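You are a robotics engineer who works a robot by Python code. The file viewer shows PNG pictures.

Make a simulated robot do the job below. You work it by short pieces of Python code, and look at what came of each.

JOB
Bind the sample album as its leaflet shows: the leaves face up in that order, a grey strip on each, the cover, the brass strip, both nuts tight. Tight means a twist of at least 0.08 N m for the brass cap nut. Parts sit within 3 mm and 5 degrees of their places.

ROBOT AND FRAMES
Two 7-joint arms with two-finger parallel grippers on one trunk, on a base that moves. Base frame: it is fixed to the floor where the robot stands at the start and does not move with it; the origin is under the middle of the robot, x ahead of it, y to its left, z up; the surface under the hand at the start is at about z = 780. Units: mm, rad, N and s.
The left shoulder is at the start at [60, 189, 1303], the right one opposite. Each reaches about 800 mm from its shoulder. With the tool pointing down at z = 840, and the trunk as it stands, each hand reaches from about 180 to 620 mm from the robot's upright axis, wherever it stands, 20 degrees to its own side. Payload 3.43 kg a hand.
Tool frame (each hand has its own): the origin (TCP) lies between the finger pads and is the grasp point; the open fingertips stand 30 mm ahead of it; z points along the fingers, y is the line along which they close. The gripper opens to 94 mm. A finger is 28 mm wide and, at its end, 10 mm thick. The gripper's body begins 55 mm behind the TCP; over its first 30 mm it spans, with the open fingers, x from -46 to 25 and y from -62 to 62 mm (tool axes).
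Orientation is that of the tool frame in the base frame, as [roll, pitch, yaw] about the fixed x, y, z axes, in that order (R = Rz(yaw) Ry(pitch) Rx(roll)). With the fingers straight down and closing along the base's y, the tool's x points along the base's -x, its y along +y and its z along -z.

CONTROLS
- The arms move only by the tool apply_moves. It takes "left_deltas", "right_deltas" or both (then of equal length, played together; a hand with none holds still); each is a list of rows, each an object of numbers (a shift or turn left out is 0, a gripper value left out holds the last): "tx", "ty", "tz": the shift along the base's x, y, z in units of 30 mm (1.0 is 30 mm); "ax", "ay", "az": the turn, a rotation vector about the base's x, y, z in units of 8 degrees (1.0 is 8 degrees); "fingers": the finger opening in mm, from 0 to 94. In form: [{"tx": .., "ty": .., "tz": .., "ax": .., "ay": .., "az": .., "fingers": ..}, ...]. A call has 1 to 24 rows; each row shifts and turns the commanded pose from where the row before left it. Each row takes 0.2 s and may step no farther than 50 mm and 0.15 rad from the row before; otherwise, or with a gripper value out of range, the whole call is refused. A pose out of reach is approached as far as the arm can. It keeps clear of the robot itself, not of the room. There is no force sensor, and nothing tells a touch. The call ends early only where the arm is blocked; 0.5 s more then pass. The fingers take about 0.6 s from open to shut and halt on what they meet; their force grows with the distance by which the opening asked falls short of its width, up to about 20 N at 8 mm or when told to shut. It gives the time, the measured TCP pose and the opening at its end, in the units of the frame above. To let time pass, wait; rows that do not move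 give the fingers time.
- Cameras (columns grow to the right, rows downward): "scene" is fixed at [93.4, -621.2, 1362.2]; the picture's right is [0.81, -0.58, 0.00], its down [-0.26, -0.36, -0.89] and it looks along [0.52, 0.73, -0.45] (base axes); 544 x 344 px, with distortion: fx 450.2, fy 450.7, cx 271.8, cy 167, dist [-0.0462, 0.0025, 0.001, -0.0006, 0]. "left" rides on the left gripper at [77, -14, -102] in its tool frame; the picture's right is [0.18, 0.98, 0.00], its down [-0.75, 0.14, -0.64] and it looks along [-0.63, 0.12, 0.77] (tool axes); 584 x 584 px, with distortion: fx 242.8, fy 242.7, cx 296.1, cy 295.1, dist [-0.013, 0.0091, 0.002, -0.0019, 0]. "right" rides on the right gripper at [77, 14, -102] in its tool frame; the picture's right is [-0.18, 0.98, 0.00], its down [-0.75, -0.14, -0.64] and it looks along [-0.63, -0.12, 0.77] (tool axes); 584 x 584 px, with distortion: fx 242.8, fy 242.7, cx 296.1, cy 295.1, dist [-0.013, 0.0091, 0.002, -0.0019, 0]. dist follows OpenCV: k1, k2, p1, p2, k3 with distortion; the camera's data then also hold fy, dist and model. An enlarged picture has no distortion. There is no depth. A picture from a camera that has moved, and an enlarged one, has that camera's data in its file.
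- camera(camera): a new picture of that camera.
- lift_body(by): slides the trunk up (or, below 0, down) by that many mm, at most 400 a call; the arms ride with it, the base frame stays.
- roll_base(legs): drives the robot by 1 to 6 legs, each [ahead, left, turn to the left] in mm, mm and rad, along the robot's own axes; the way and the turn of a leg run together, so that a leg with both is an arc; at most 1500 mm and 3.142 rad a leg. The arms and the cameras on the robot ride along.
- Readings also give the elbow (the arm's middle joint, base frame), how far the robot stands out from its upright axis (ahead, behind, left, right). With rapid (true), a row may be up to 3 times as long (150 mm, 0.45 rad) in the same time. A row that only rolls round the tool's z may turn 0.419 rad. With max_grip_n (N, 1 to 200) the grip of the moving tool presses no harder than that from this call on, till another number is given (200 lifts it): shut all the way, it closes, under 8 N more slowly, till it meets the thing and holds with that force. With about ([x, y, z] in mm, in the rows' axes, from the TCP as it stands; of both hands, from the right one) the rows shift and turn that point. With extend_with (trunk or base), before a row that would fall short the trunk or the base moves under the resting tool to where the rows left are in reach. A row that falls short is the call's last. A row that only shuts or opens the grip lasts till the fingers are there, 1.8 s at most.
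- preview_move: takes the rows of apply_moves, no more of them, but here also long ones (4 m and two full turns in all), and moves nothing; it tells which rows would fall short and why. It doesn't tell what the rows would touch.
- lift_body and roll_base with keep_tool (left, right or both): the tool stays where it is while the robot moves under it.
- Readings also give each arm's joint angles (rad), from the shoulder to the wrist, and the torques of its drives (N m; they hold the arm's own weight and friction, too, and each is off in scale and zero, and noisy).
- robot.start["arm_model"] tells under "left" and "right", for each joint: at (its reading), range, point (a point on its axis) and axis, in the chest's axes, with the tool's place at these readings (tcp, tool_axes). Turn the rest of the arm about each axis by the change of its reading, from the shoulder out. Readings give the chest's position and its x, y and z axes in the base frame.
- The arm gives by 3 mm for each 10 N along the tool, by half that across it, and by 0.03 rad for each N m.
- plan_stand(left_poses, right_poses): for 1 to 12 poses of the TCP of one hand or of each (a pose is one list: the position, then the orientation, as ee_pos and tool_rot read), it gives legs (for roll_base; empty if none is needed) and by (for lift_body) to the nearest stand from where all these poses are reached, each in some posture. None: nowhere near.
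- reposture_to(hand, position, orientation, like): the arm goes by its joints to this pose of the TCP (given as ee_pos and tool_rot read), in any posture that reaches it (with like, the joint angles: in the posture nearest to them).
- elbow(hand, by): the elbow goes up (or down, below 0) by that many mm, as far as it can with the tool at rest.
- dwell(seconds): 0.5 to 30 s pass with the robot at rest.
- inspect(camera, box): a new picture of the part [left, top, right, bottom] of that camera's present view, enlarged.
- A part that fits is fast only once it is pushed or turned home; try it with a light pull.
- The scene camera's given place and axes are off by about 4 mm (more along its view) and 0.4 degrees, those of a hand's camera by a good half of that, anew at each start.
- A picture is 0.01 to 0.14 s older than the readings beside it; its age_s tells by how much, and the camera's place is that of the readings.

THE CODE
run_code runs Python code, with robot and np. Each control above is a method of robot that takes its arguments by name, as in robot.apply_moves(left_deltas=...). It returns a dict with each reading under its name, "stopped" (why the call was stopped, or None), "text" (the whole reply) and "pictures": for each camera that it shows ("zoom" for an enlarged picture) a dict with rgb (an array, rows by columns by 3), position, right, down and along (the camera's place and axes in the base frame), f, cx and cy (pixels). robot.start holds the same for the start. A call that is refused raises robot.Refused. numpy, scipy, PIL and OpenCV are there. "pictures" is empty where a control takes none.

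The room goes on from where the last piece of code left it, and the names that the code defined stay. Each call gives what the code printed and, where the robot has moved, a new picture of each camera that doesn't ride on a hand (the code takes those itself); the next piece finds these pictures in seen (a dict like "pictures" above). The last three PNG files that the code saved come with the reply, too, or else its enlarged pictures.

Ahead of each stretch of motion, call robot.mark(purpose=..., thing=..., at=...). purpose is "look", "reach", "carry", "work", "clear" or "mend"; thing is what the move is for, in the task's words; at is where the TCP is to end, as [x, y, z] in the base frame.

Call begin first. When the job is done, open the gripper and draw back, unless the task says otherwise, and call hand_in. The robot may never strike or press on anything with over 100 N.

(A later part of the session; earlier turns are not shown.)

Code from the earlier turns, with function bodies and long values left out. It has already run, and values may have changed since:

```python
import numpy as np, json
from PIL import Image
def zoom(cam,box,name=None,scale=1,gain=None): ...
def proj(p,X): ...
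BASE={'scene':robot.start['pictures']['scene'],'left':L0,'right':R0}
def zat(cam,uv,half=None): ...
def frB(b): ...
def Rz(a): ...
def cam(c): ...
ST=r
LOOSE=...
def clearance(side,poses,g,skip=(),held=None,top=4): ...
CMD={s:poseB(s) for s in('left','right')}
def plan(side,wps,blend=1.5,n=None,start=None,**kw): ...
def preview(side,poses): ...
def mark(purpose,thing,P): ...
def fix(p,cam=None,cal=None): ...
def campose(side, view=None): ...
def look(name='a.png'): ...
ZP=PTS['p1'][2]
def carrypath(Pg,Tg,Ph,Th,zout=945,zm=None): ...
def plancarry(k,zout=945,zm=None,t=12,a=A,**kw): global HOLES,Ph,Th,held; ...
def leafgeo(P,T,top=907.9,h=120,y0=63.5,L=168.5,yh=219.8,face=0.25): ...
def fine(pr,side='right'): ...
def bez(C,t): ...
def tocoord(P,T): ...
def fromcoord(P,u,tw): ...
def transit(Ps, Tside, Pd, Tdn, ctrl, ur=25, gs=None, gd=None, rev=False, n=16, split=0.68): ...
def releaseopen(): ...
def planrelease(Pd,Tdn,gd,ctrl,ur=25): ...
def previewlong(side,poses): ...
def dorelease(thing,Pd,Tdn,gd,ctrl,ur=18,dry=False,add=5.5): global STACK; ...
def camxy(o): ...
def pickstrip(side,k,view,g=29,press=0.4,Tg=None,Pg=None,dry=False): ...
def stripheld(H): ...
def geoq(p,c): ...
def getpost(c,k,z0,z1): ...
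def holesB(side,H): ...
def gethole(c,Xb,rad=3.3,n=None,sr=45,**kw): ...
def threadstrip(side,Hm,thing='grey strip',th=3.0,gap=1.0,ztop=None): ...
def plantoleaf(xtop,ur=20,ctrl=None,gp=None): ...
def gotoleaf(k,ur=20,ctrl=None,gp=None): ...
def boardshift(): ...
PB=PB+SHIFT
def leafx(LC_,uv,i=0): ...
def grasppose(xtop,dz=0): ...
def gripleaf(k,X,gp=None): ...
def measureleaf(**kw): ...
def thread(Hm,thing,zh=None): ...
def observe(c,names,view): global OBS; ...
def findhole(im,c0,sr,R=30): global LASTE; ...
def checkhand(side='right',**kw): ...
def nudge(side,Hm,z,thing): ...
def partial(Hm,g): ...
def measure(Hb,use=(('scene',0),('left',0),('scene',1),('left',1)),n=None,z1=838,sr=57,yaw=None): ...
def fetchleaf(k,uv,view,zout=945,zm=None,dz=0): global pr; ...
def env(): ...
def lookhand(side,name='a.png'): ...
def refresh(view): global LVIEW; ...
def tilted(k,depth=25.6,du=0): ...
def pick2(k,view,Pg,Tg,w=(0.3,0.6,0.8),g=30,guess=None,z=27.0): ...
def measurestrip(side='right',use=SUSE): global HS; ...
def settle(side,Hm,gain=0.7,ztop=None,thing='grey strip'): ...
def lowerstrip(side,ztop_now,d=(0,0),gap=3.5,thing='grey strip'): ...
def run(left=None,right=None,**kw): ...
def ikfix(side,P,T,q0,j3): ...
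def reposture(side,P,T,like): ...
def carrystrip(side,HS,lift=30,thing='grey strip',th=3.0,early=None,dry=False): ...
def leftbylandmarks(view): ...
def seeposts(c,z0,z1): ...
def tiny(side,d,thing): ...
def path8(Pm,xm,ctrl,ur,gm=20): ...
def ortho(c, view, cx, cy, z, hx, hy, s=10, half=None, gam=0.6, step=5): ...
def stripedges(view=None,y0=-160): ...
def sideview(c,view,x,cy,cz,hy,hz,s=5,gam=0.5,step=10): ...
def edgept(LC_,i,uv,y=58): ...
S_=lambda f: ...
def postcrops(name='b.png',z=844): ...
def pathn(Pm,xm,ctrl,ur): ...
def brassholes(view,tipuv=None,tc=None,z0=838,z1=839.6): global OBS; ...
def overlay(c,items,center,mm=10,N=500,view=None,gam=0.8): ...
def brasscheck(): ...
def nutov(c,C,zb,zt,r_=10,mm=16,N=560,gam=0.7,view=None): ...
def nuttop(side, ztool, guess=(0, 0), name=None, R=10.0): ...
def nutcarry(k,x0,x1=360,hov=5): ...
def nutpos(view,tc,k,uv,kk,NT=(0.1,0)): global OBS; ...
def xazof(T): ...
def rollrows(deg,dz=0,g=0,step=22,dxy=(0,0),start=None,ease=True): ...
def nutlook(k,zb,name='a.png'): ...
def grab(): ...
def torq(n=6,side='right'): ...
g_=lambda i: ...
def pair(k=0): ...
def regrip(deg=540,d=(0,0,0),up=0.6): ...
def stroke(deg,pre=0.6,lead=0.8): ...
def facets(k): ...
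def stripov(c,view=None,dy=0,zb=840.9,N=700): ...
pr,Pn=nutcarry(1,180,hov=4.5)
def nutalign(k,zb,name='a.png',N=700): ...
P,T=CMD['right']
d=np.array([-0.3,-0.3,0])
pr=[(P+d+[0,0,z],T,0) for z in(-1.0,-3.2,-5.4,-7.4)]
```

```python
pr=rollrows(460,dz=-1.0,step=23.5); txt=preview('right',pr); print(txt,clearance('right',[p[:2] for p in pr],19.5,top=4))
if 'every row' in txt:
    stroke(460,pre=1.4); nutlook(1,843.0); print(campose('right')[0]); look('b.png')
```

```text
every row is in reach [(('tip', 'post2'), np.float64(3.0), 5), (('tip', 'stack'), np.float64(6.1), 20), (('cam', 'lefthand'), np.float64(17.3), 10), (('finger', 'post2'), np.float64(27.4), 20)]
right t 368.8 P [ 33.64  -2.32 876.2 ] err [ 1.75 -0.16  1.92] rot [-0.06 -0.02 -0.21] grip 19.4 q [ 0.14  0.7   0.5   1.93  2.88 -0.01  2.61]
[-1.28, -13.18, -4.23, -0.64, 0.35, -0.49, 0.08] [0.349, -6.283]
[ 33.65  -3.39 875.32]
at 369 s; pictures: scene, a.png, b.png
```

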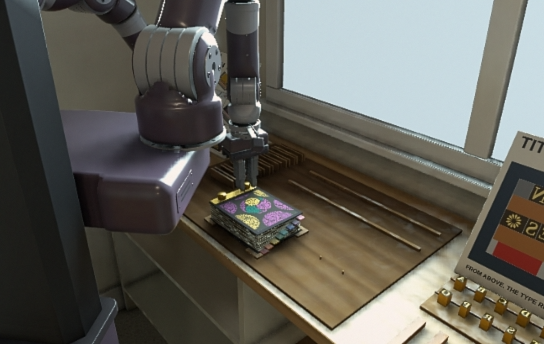

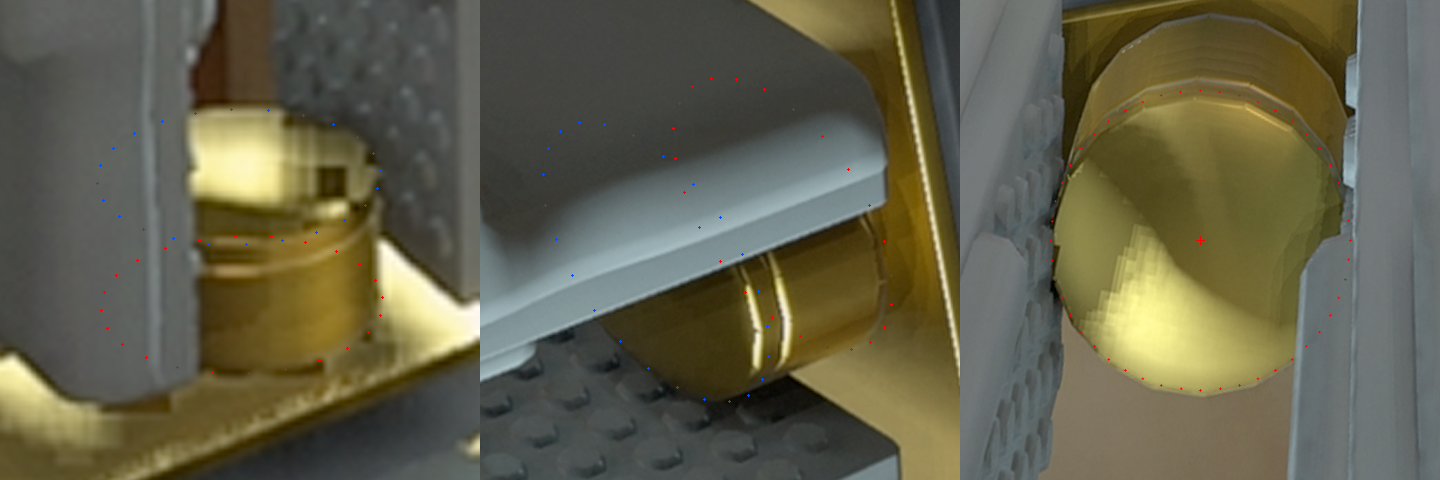

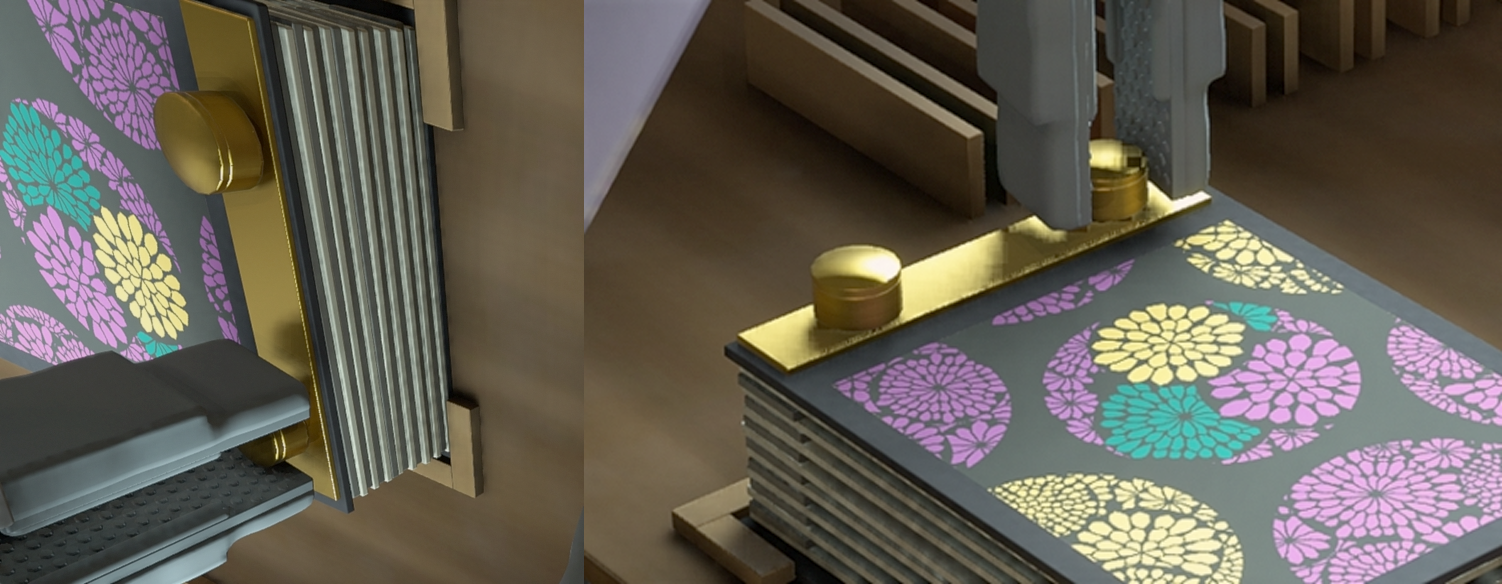

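```python
I0,I1=regrip(540,up=0.6); stroke(540,pre=0.8); nutlook(1,841.9); print(campose('right')[0])
Image.fromarray(np.hstack([I0,I1,nuttop('right',22.7)])).save('b.png'); look('c.png')
```

```text
right t 375.8 P [ 34.71  -2.72 875.2 ] err [ 2.82 -0.56  0.32] rot [-0.03  0.16  0.1 ] grip 19.3 q [ 0.14  0.75  0.43  1.96 -1.49  0.   -2.46]
right t 381.0 P [ 34.52  -3.7  873.8 ] err [ 2.63 -1.54  0.92] rot [-0.1   0.11 -0.27] grip 18.7 q [0.14 0.73 0.47 1.94 2.88 0.   2.61]
[-1.21, -14.77, -4.85, -2.1, 0.37, 0.42, 0.05] [0.349, -6.283]
[ 33.34  -3.58 871.48]
at 381 s; pictures: scene, a.png, b.png, c.png
```

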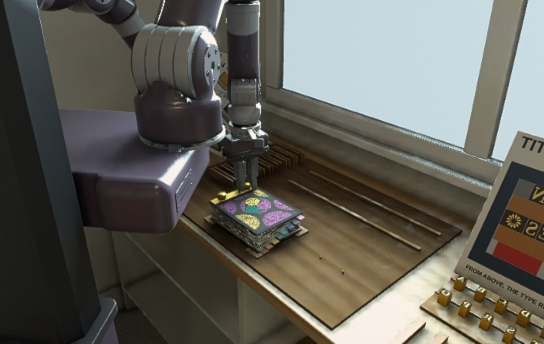

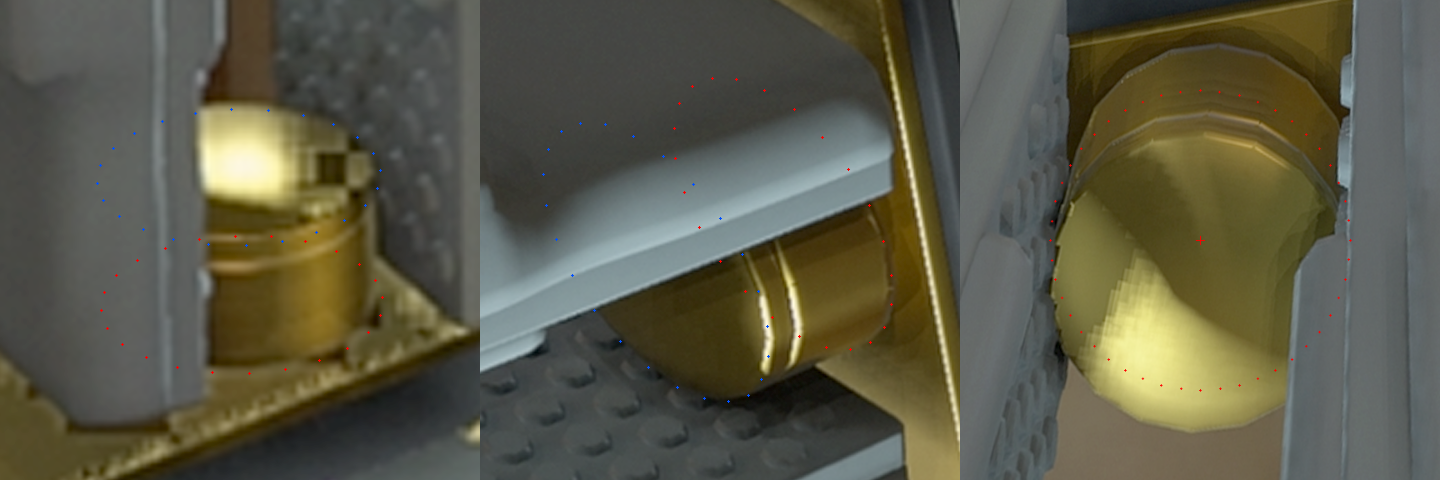

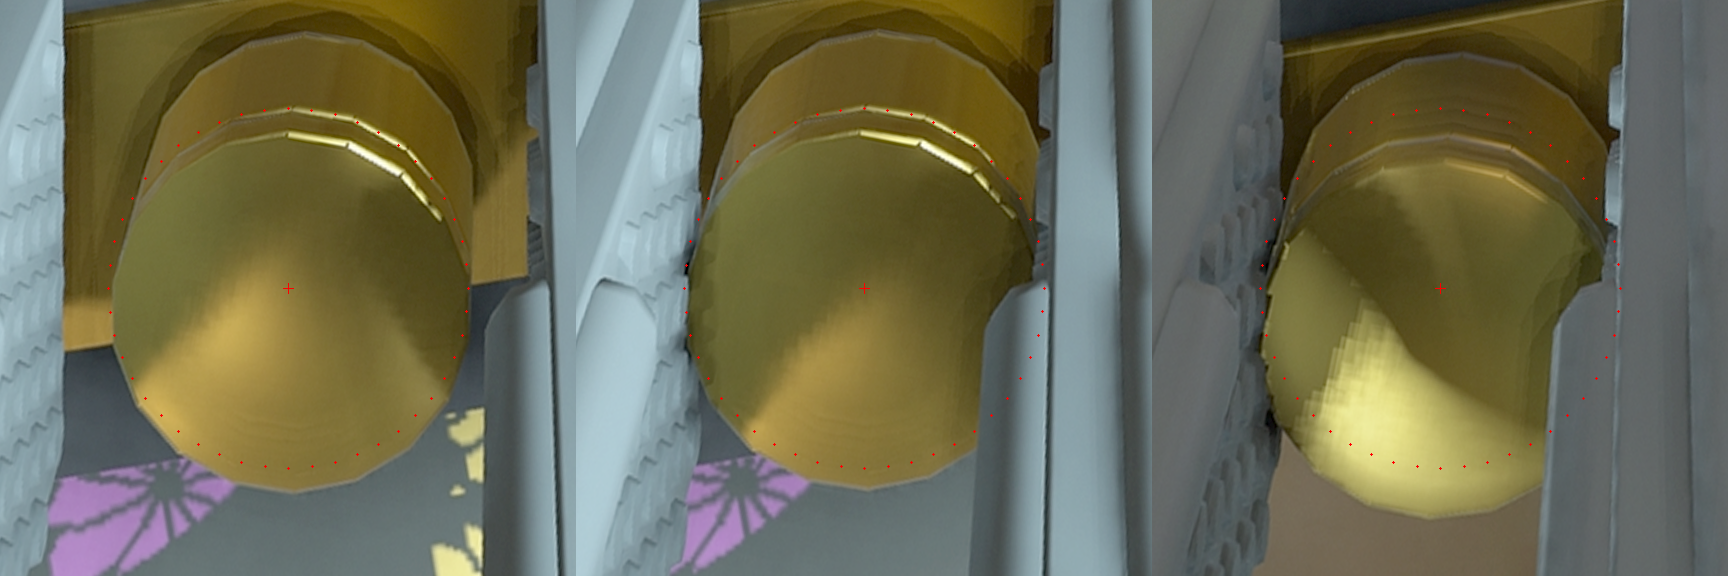

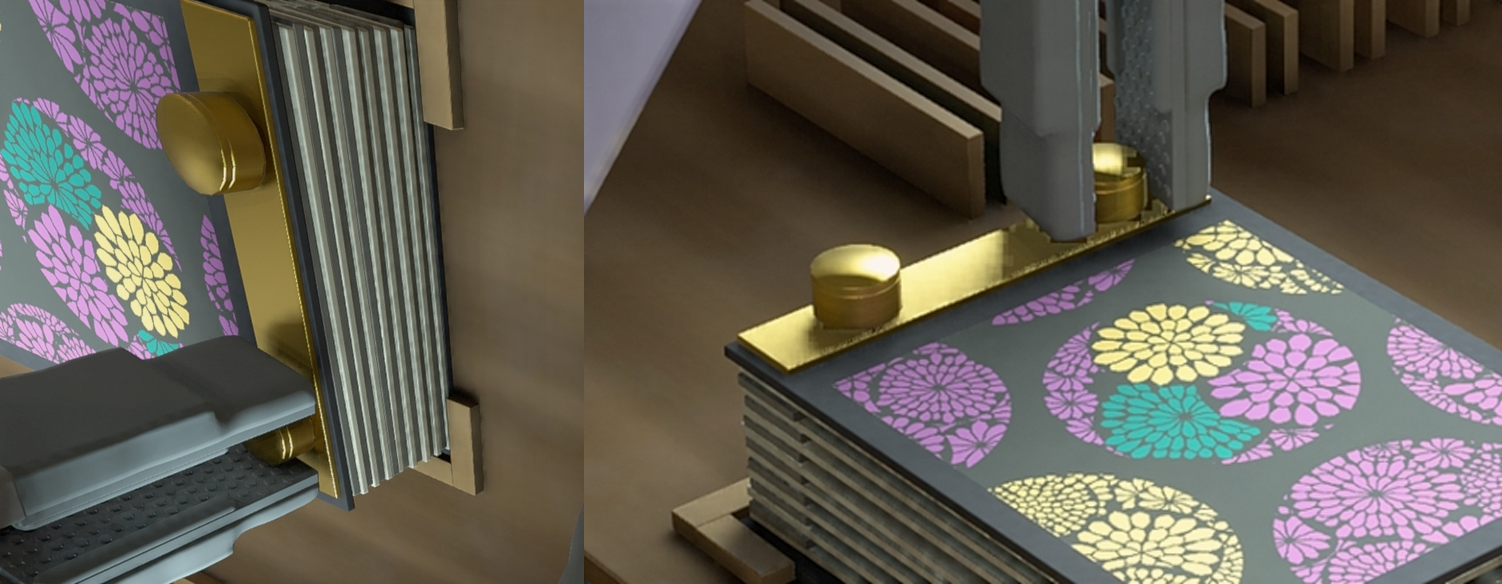

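```python
P,T=CMD['right']; mark('work','cap nut',P); run(right=[(P+[0,0,1.0],T,27),(P+[0,0,2.8],T,27)]); cam('right'); I0=nuttop('right',21.5)
run(right=rollrows(-540,g=27,step=23.5)); cam('right'); I1=nuttop('right',21.5)
Image.fromarray(np.hstack([I0,I1])).save('b.png')
def both(zs,name='a.png',N=480):
    cam('left'); cam('scene')
    Image.fromarray(np.vstack([np.hstack([overlay(c,[(PB[k]+[0,0,zs[k]],9.9,(255,0,0)),(PB[k]+[0,0,zs[k]+10.3],9.9,(0,80,255))],PB[k]+[0,0,zs[k]+5],mm=14,N=N,gam=0.7) for k in(0,1)]) for c in('scene','left')])).save(name)
both((841.0,842.0))
```

```text
right t 381.7 P [ 34.05  -2.26 874.4 ] err [ 2.16 -0.09 -1.28] rot [-0.01  0.27  0.13] grip 27.0 q [0.14 0.74 0.45 1.96 2.88 0.   2.6 ]
right t 387.0 P [ 33.9   -2.74 875.8 ] err [ 2.02 -0.58  0.12] rot [-0.17  0.35  0.39] grip 27.0 q [ 0.14  0.75  0.42  1.97 -1.8  -0.   -2.14]
at 387 s; pictures: scene, b.png, a.png
```

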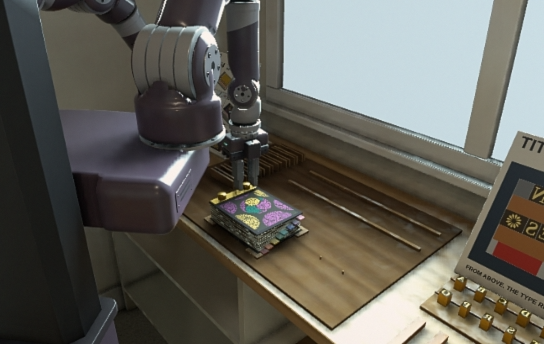

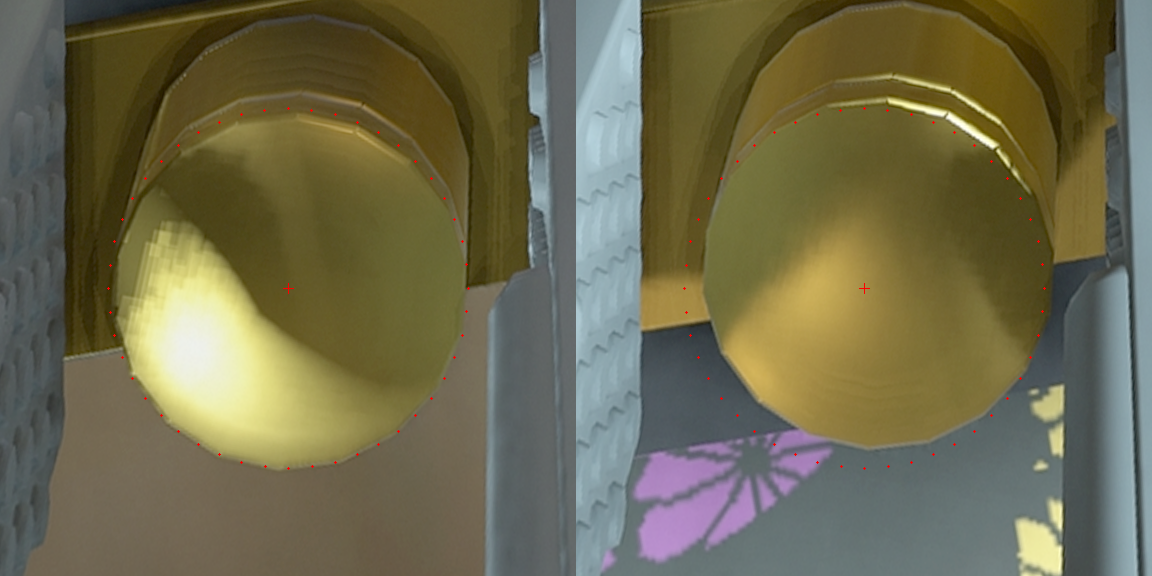

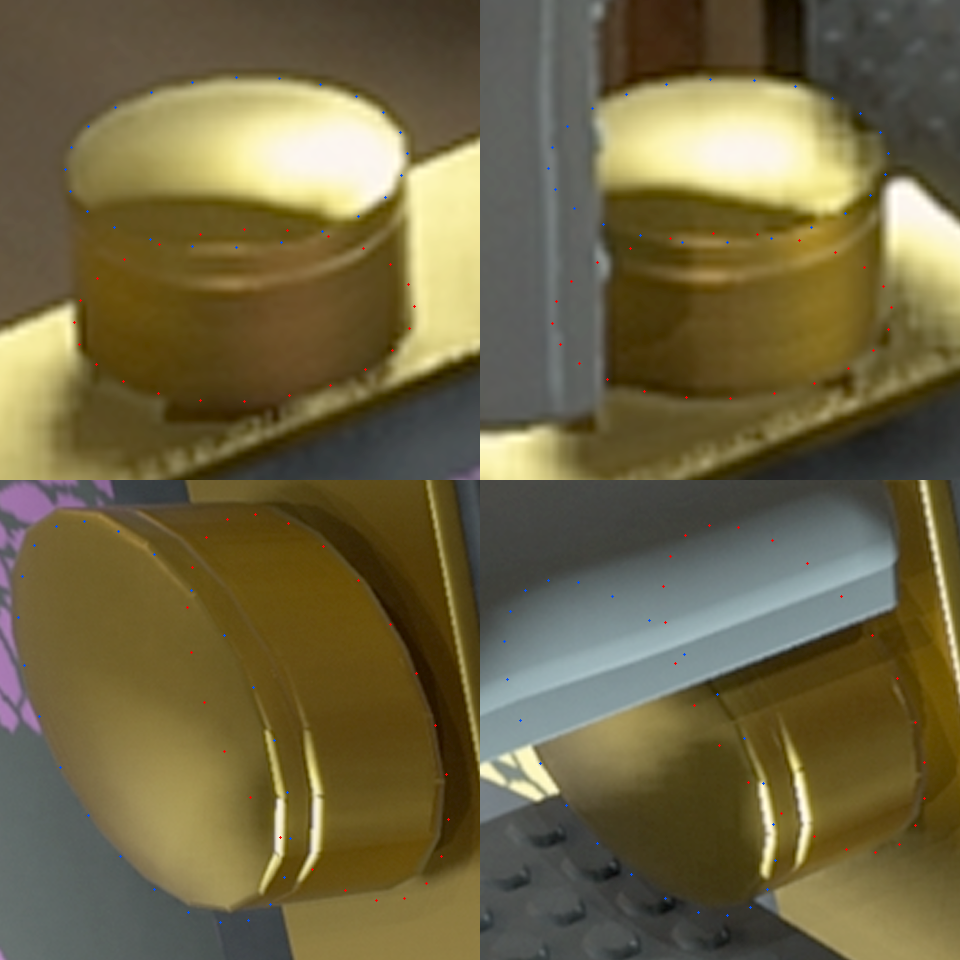

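```python
P,T=CMD['right']; mark('work','cap nut',P); run(right=[(P+[0.3,0.3,0],T,0)],max_grip_n=200); cam('right'); I0=nuttop('right',21.5)
stroke(540,pre=0.6); cam('right'); Image.fromarray(np.hstack([I0,nuttop('right',21.5)])).save('b.png'); both((841.0,841.0)); look('c.png')
```

```text
right t 387.5 P [ 34.26  -3.18 875.9 ] err [ 2.08 -1.32  0.22] rot [-0.17  0.35  0.39] grip 18.4 q [ 0.14  0.75  0.42  1.97 -1.8   0.   -2.14]
right t 392.7 P [ 34.67  -2.01 872.6 ] err [ 2.49 -0.15 -1.28] rot [-0.07 -0.08  0.02] grip 19.5 q [ 0.14  0.69  0.54  1.9   2.86 -0.01  2.63]
[-0.46, -12.72, -4.94, -0.91, 0.36, -0.28, 0.15] [0.349, -6.283]
at 393 s; pictures: scene, b.png, a.png, c.png
```

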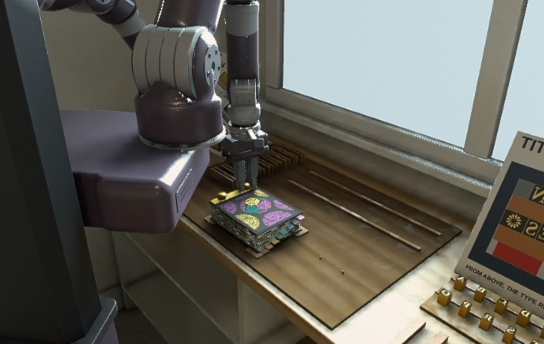

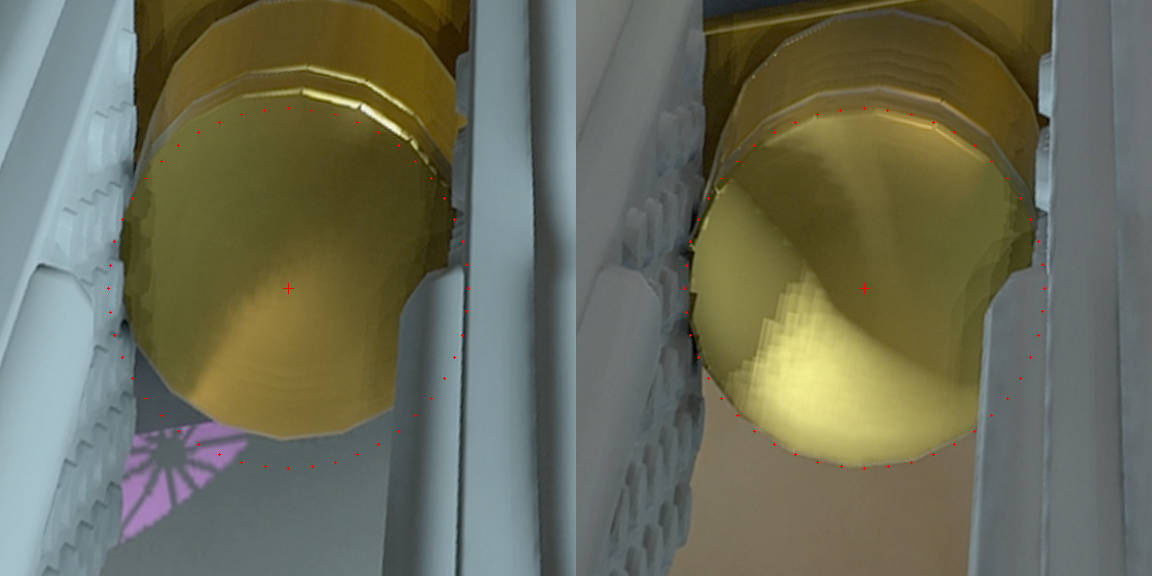

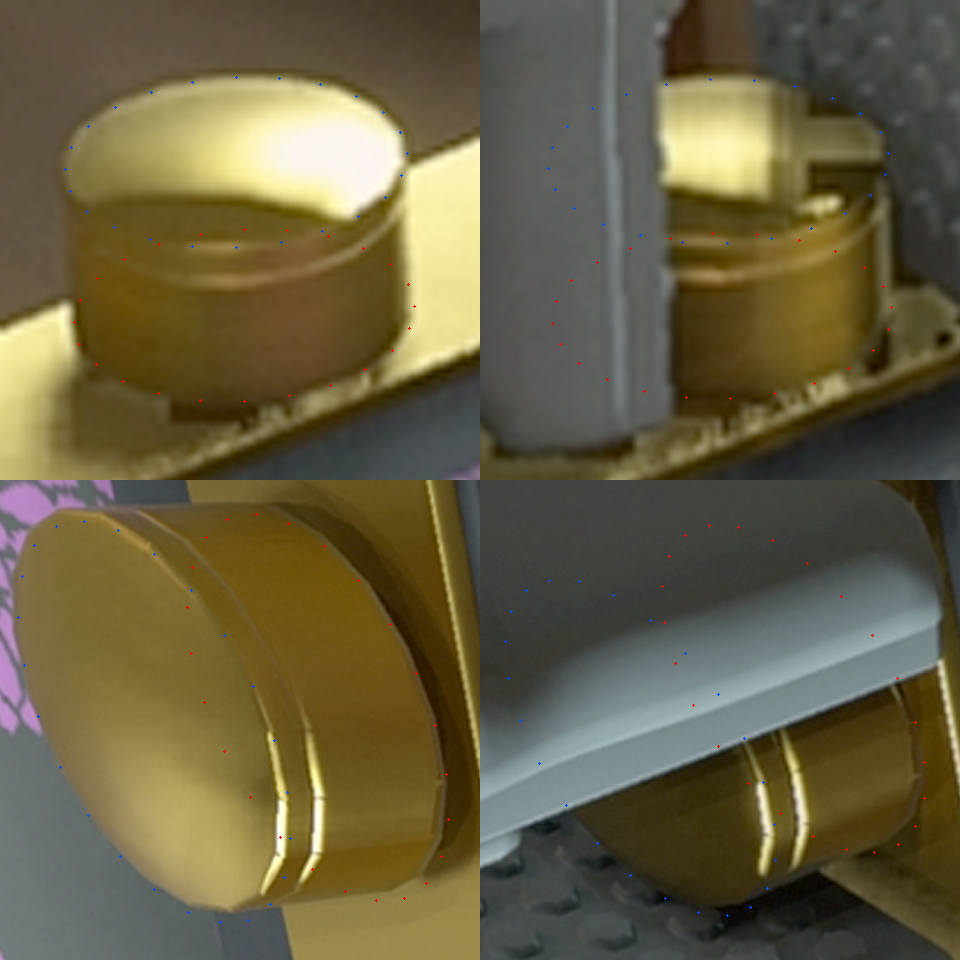

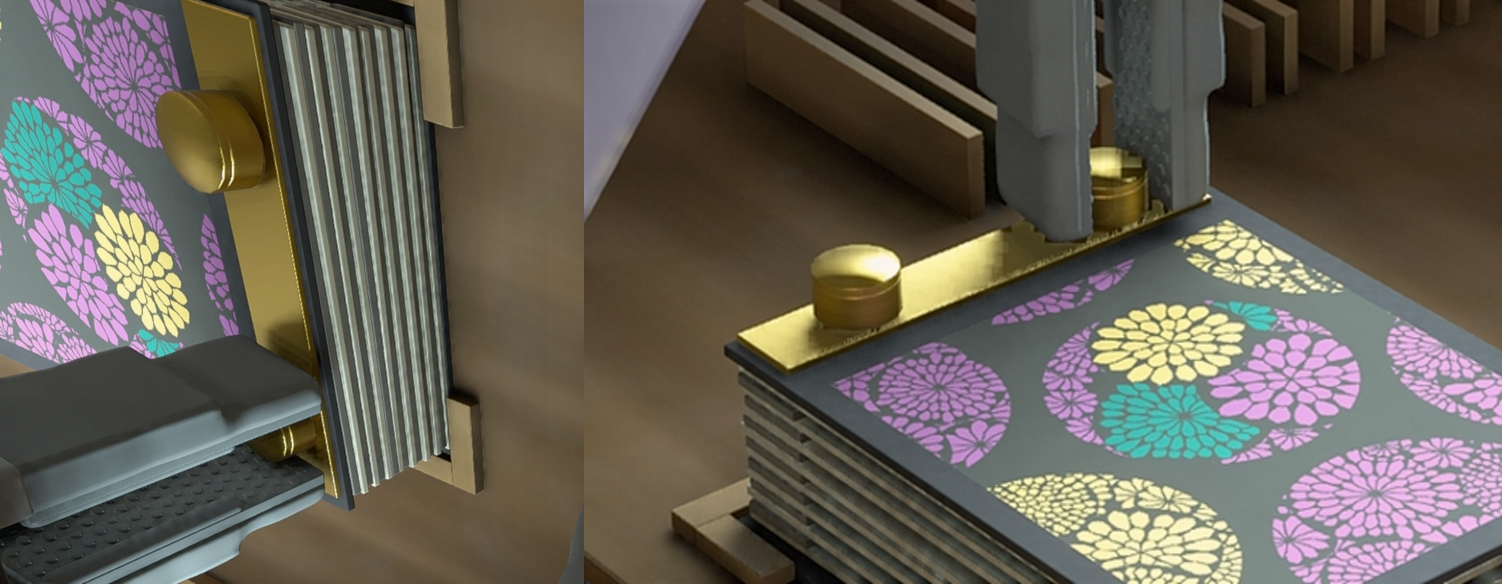

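```python
F0=facets(1); cam('right'); I0=nuttop('right',21.5)
P,T=CMD['right']; mark('work','cap nut',P); run(right=[(P,Rz(-15)@T,0)]); print(ST['right_joint torques'])
cam('right'); Image.fromarray(np.hstack([I0,nuttop('right',21.5)])).save('b.png'); Image.fromarray(np.hstack([F0,facets(1)])).save('a.png')
```

```text
right t 393.2 P [ 34.71  -1.61 872.8 ] err [ 2.52  0.25 -1.08] rot [-0.04 -0.08  0.24] grip 18.5 q [ 0.14  0.69  0.54  1.89  2.88 -0.01  2.87]
[-1.87, -12.55, -4.85, -0.28, 0.36, -0.42, 0.2]
at 393 s; pictures: scene, b.png, a.png
```

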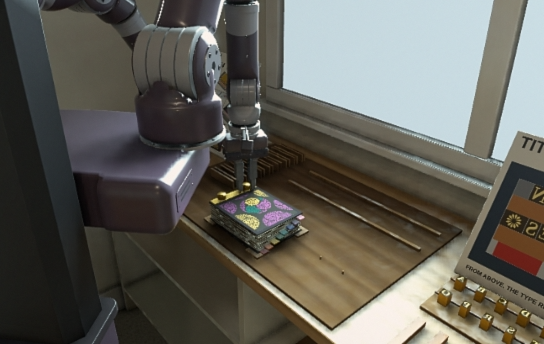

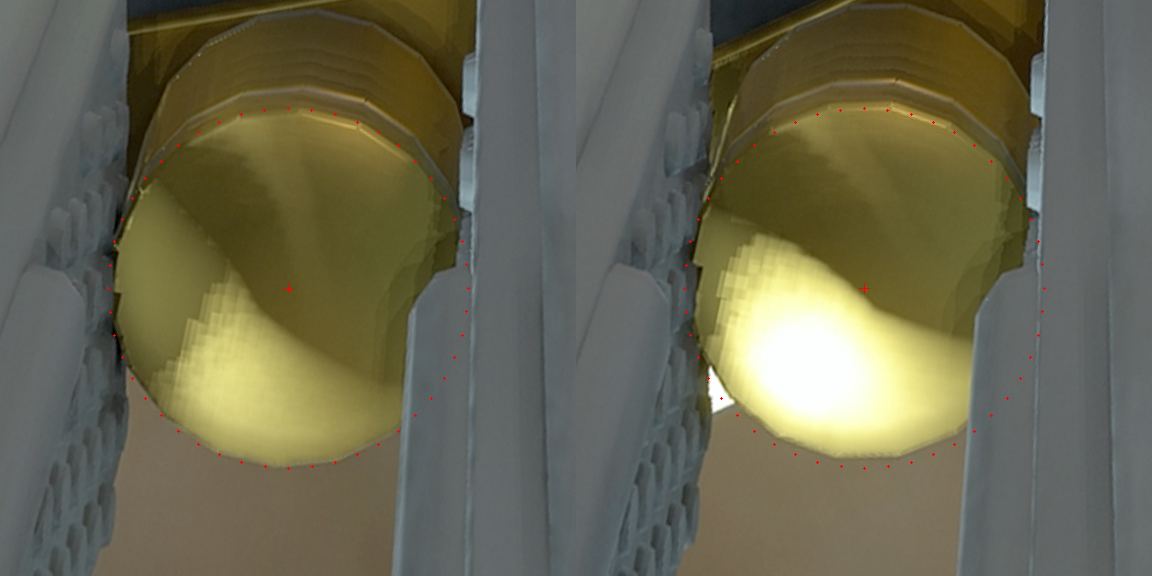

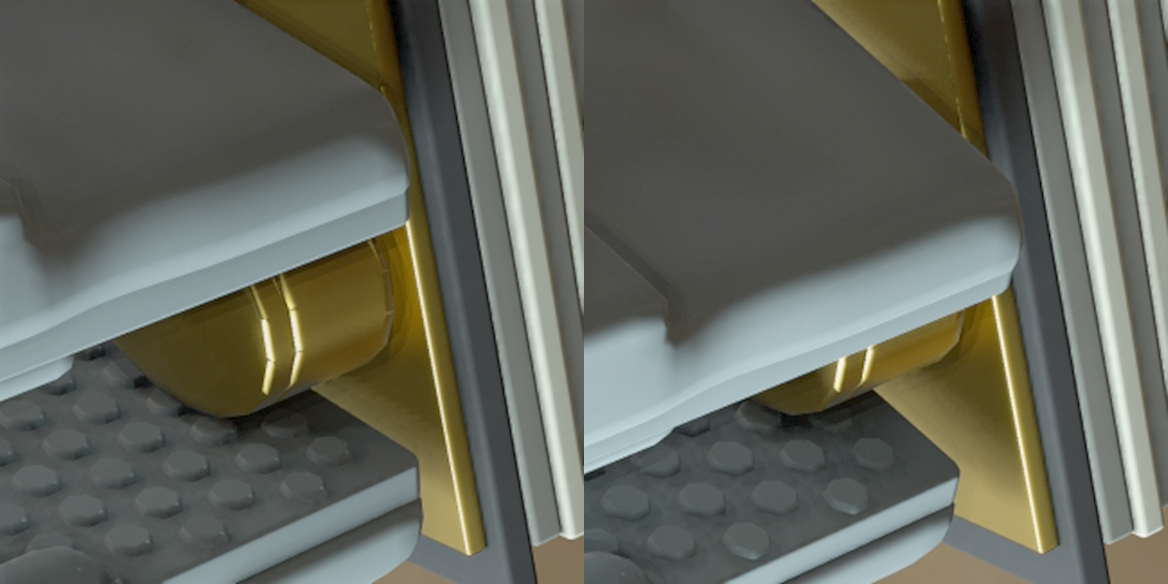

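```python
P,T=CMD['right']; LOOSE['nutB']=((24.5,45.5),(-12.5,8.5),(839,851.5))
op=[(P+[0,0,0.5],T,28),(P+[0,0,1.5],T,30)]; PE=np.array([20.,-150,960])
pr=plan('right',[(P+[0,0,30],T,30,.5),(np.array([22,-60,940.]),Rz(15)@T,45),(PE,Rz(40)@T,60,.8)],blend=1.5,start=(op[-1][0],T,30))
txt=preview('right',op+pr); cl=clearance('right',[p[:2] for p in pr],[p[2] for p in pr],top=4); print(len(pr),txt,cl)
if 'every row' in txt:
    mark('clear','cap nut',PE); run(right=op,quiet=True); run(right=pr); look(); both((841.0,841.0),'b.png')
    zoom('scene',[195,170,320,260],'c.png',2,0.7)
```

```text
9 every row is in reach [(('tip', 'nutB'), np.float64(0.7), 0), (('tip', 'post2'), np.float64(9.0), 0), (('tip', 'stack'), np.float64(12.6), 0), (('tip', 'nutA'), np.float64(28.1), 0)]
right t 397.4 P [  19.14 -148.6   957.2 ] err [-0.86  1.4  -2.8 ] rot [-0.04  0.14  0.34] grip 59.7 q [ 0.64  0.38  0.47  2.29  2.3  -0.    2.24]
at 397 s; pictures: scene, a.png, b.png, c.png
```

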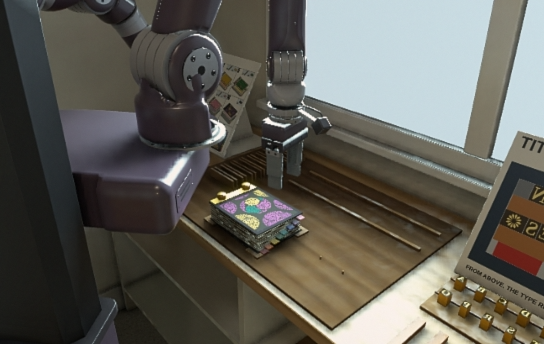

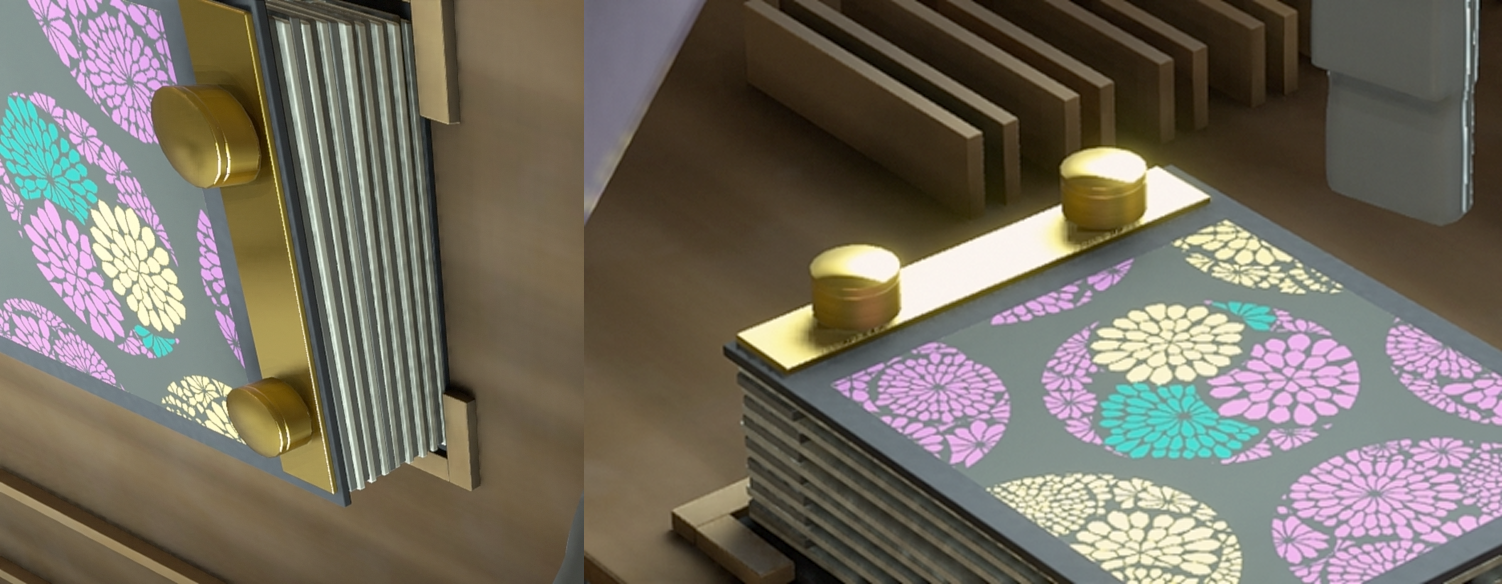

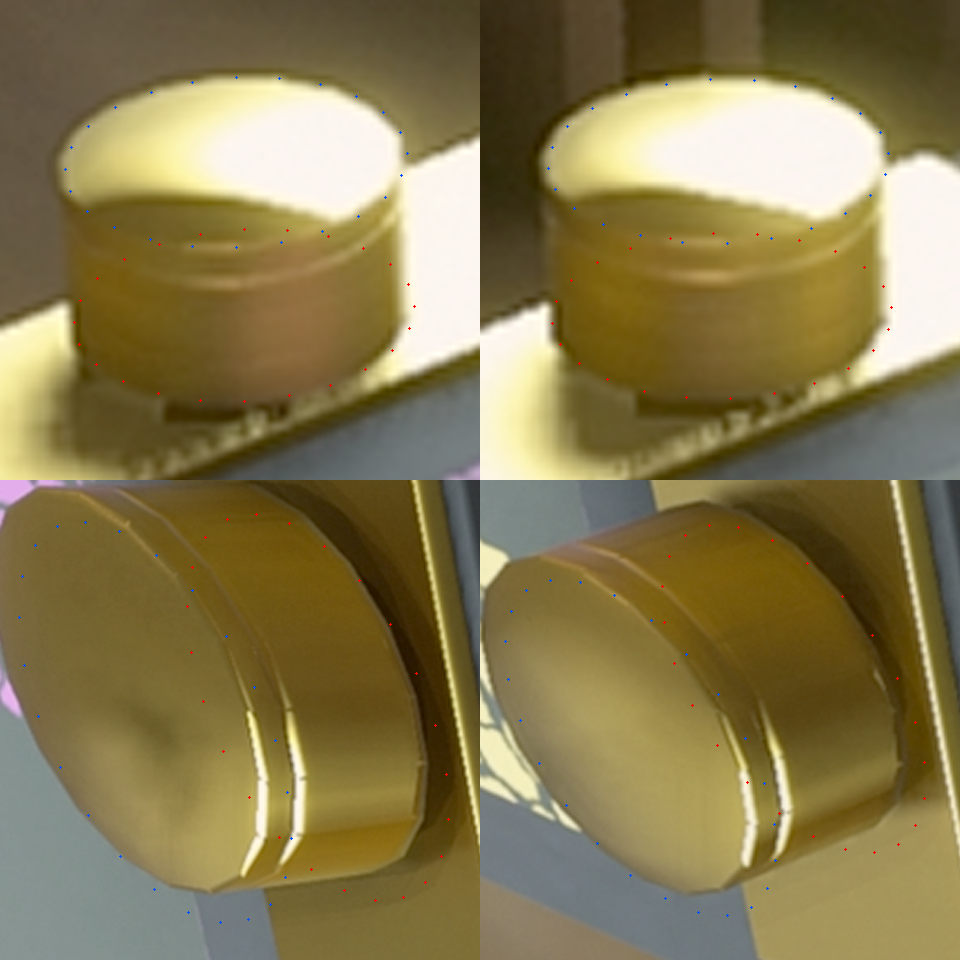

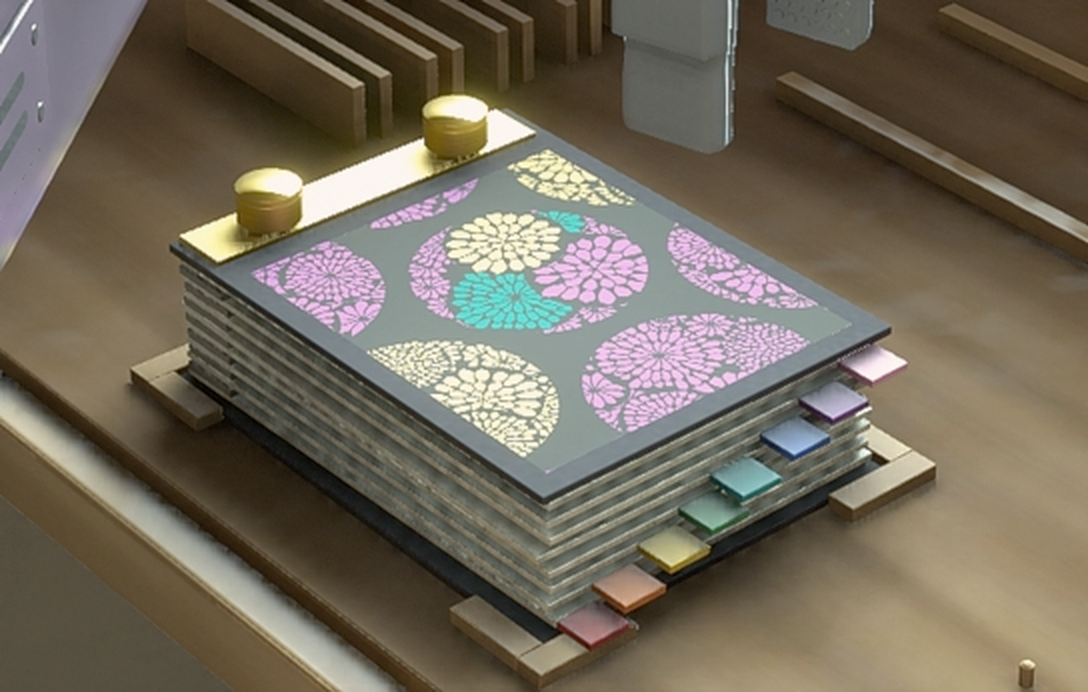

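```python
p=zoom('scene',[190,50,280,165],'a.png',2,0.7)
cam('scene'); s0=robot.start['pictures']['scene']['rgb']
Image.fromarray(np.hstack([s0,BASE['scene']['rgb']])).resize((1632,516),Image.BICUBIC).save('b.png')
cam('left'); b=fix(BASE['left'],'left'); u=proj(b,frB((0,9,815))); p=zat('left',u,75); Image.fromarray(g_(p['rgb'])).resize((876,876),Image.BICUBIC).save('c.png')
print(ST['left_gripper_width'],ST['right_gripper_width'])
```

```text
29.3 59.7
at 397 s; pictures: a.png, b.png, c.png
```

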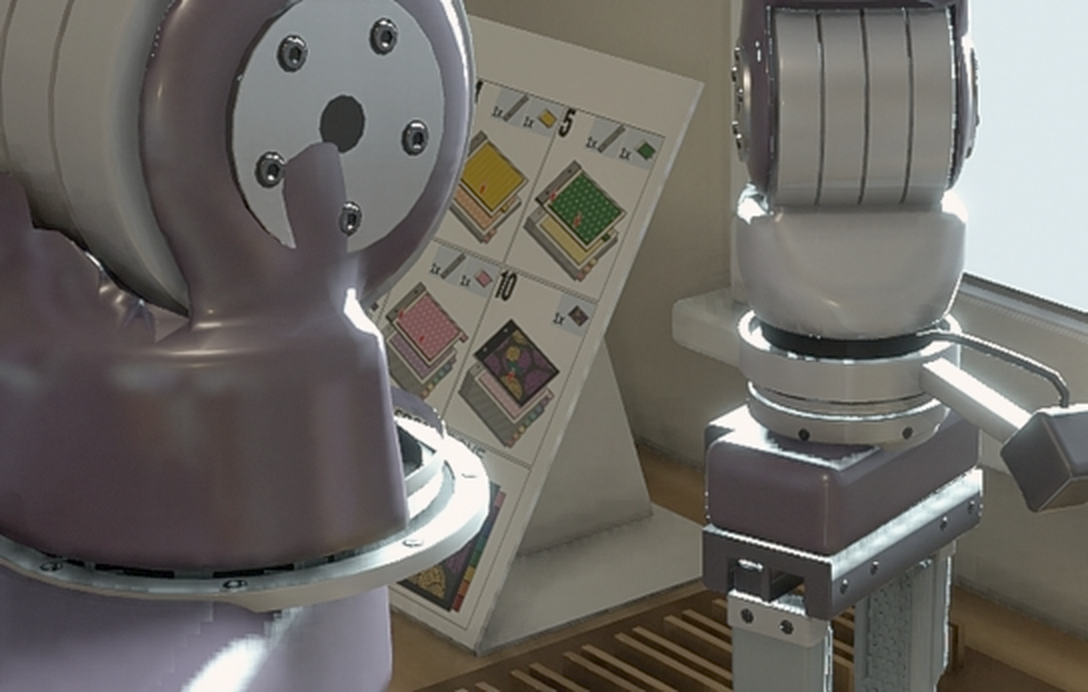

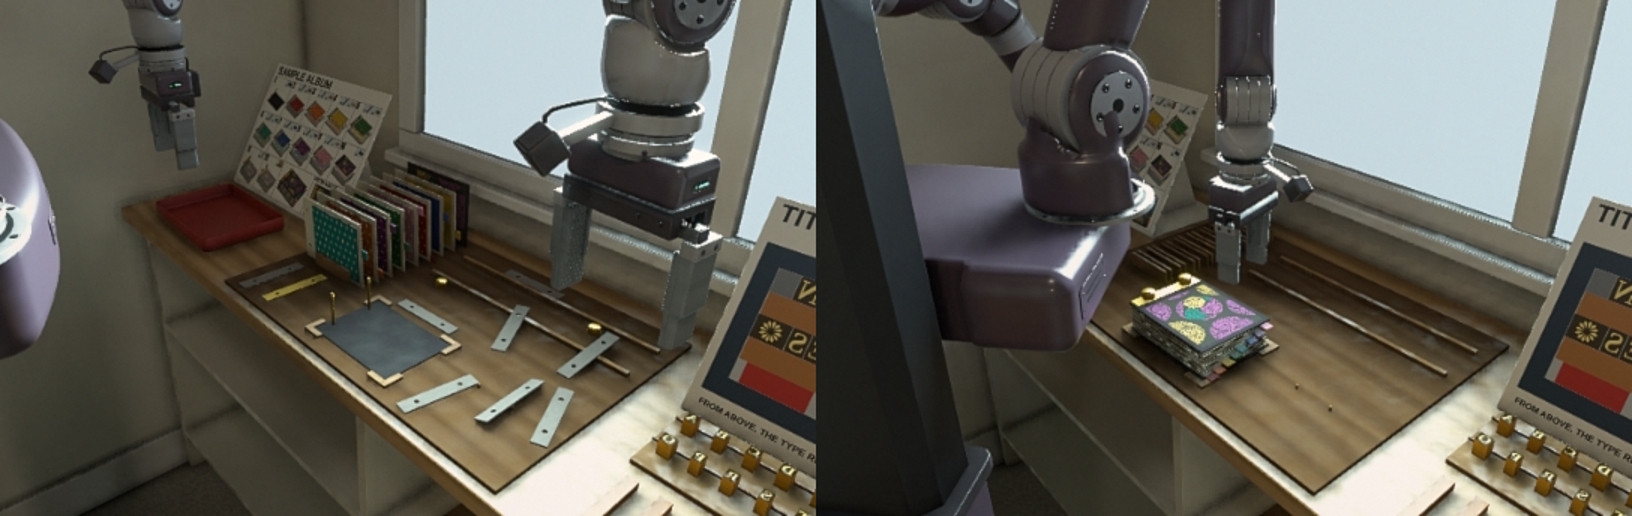

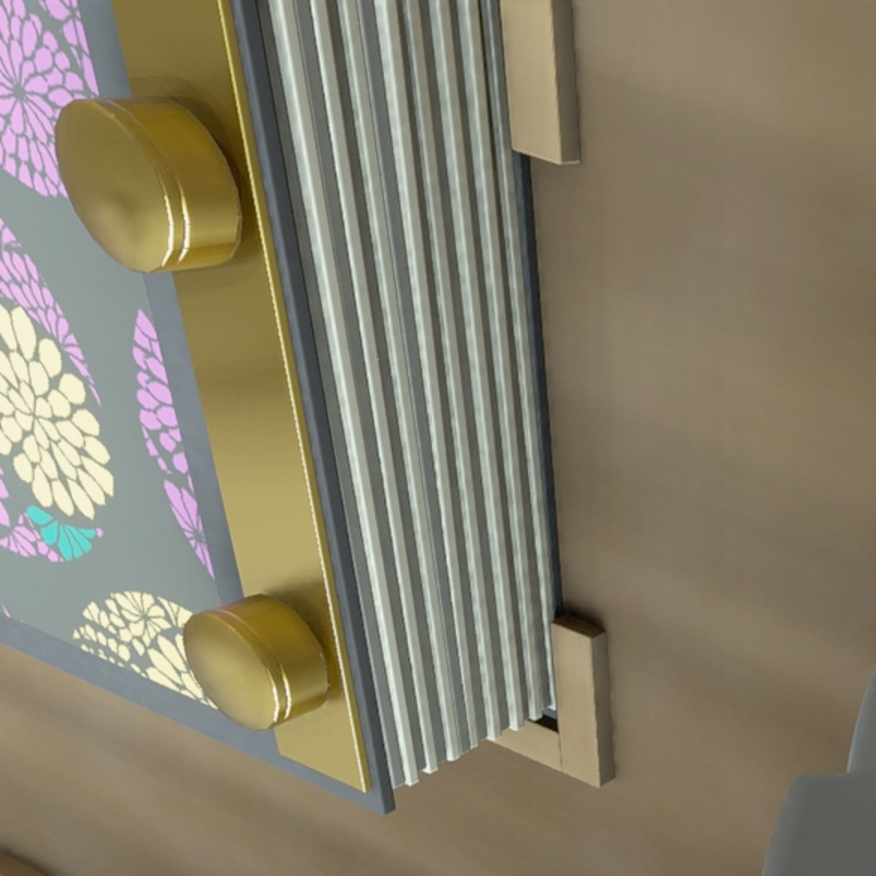

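Request:
hand_in()

```text
Handed in.
```

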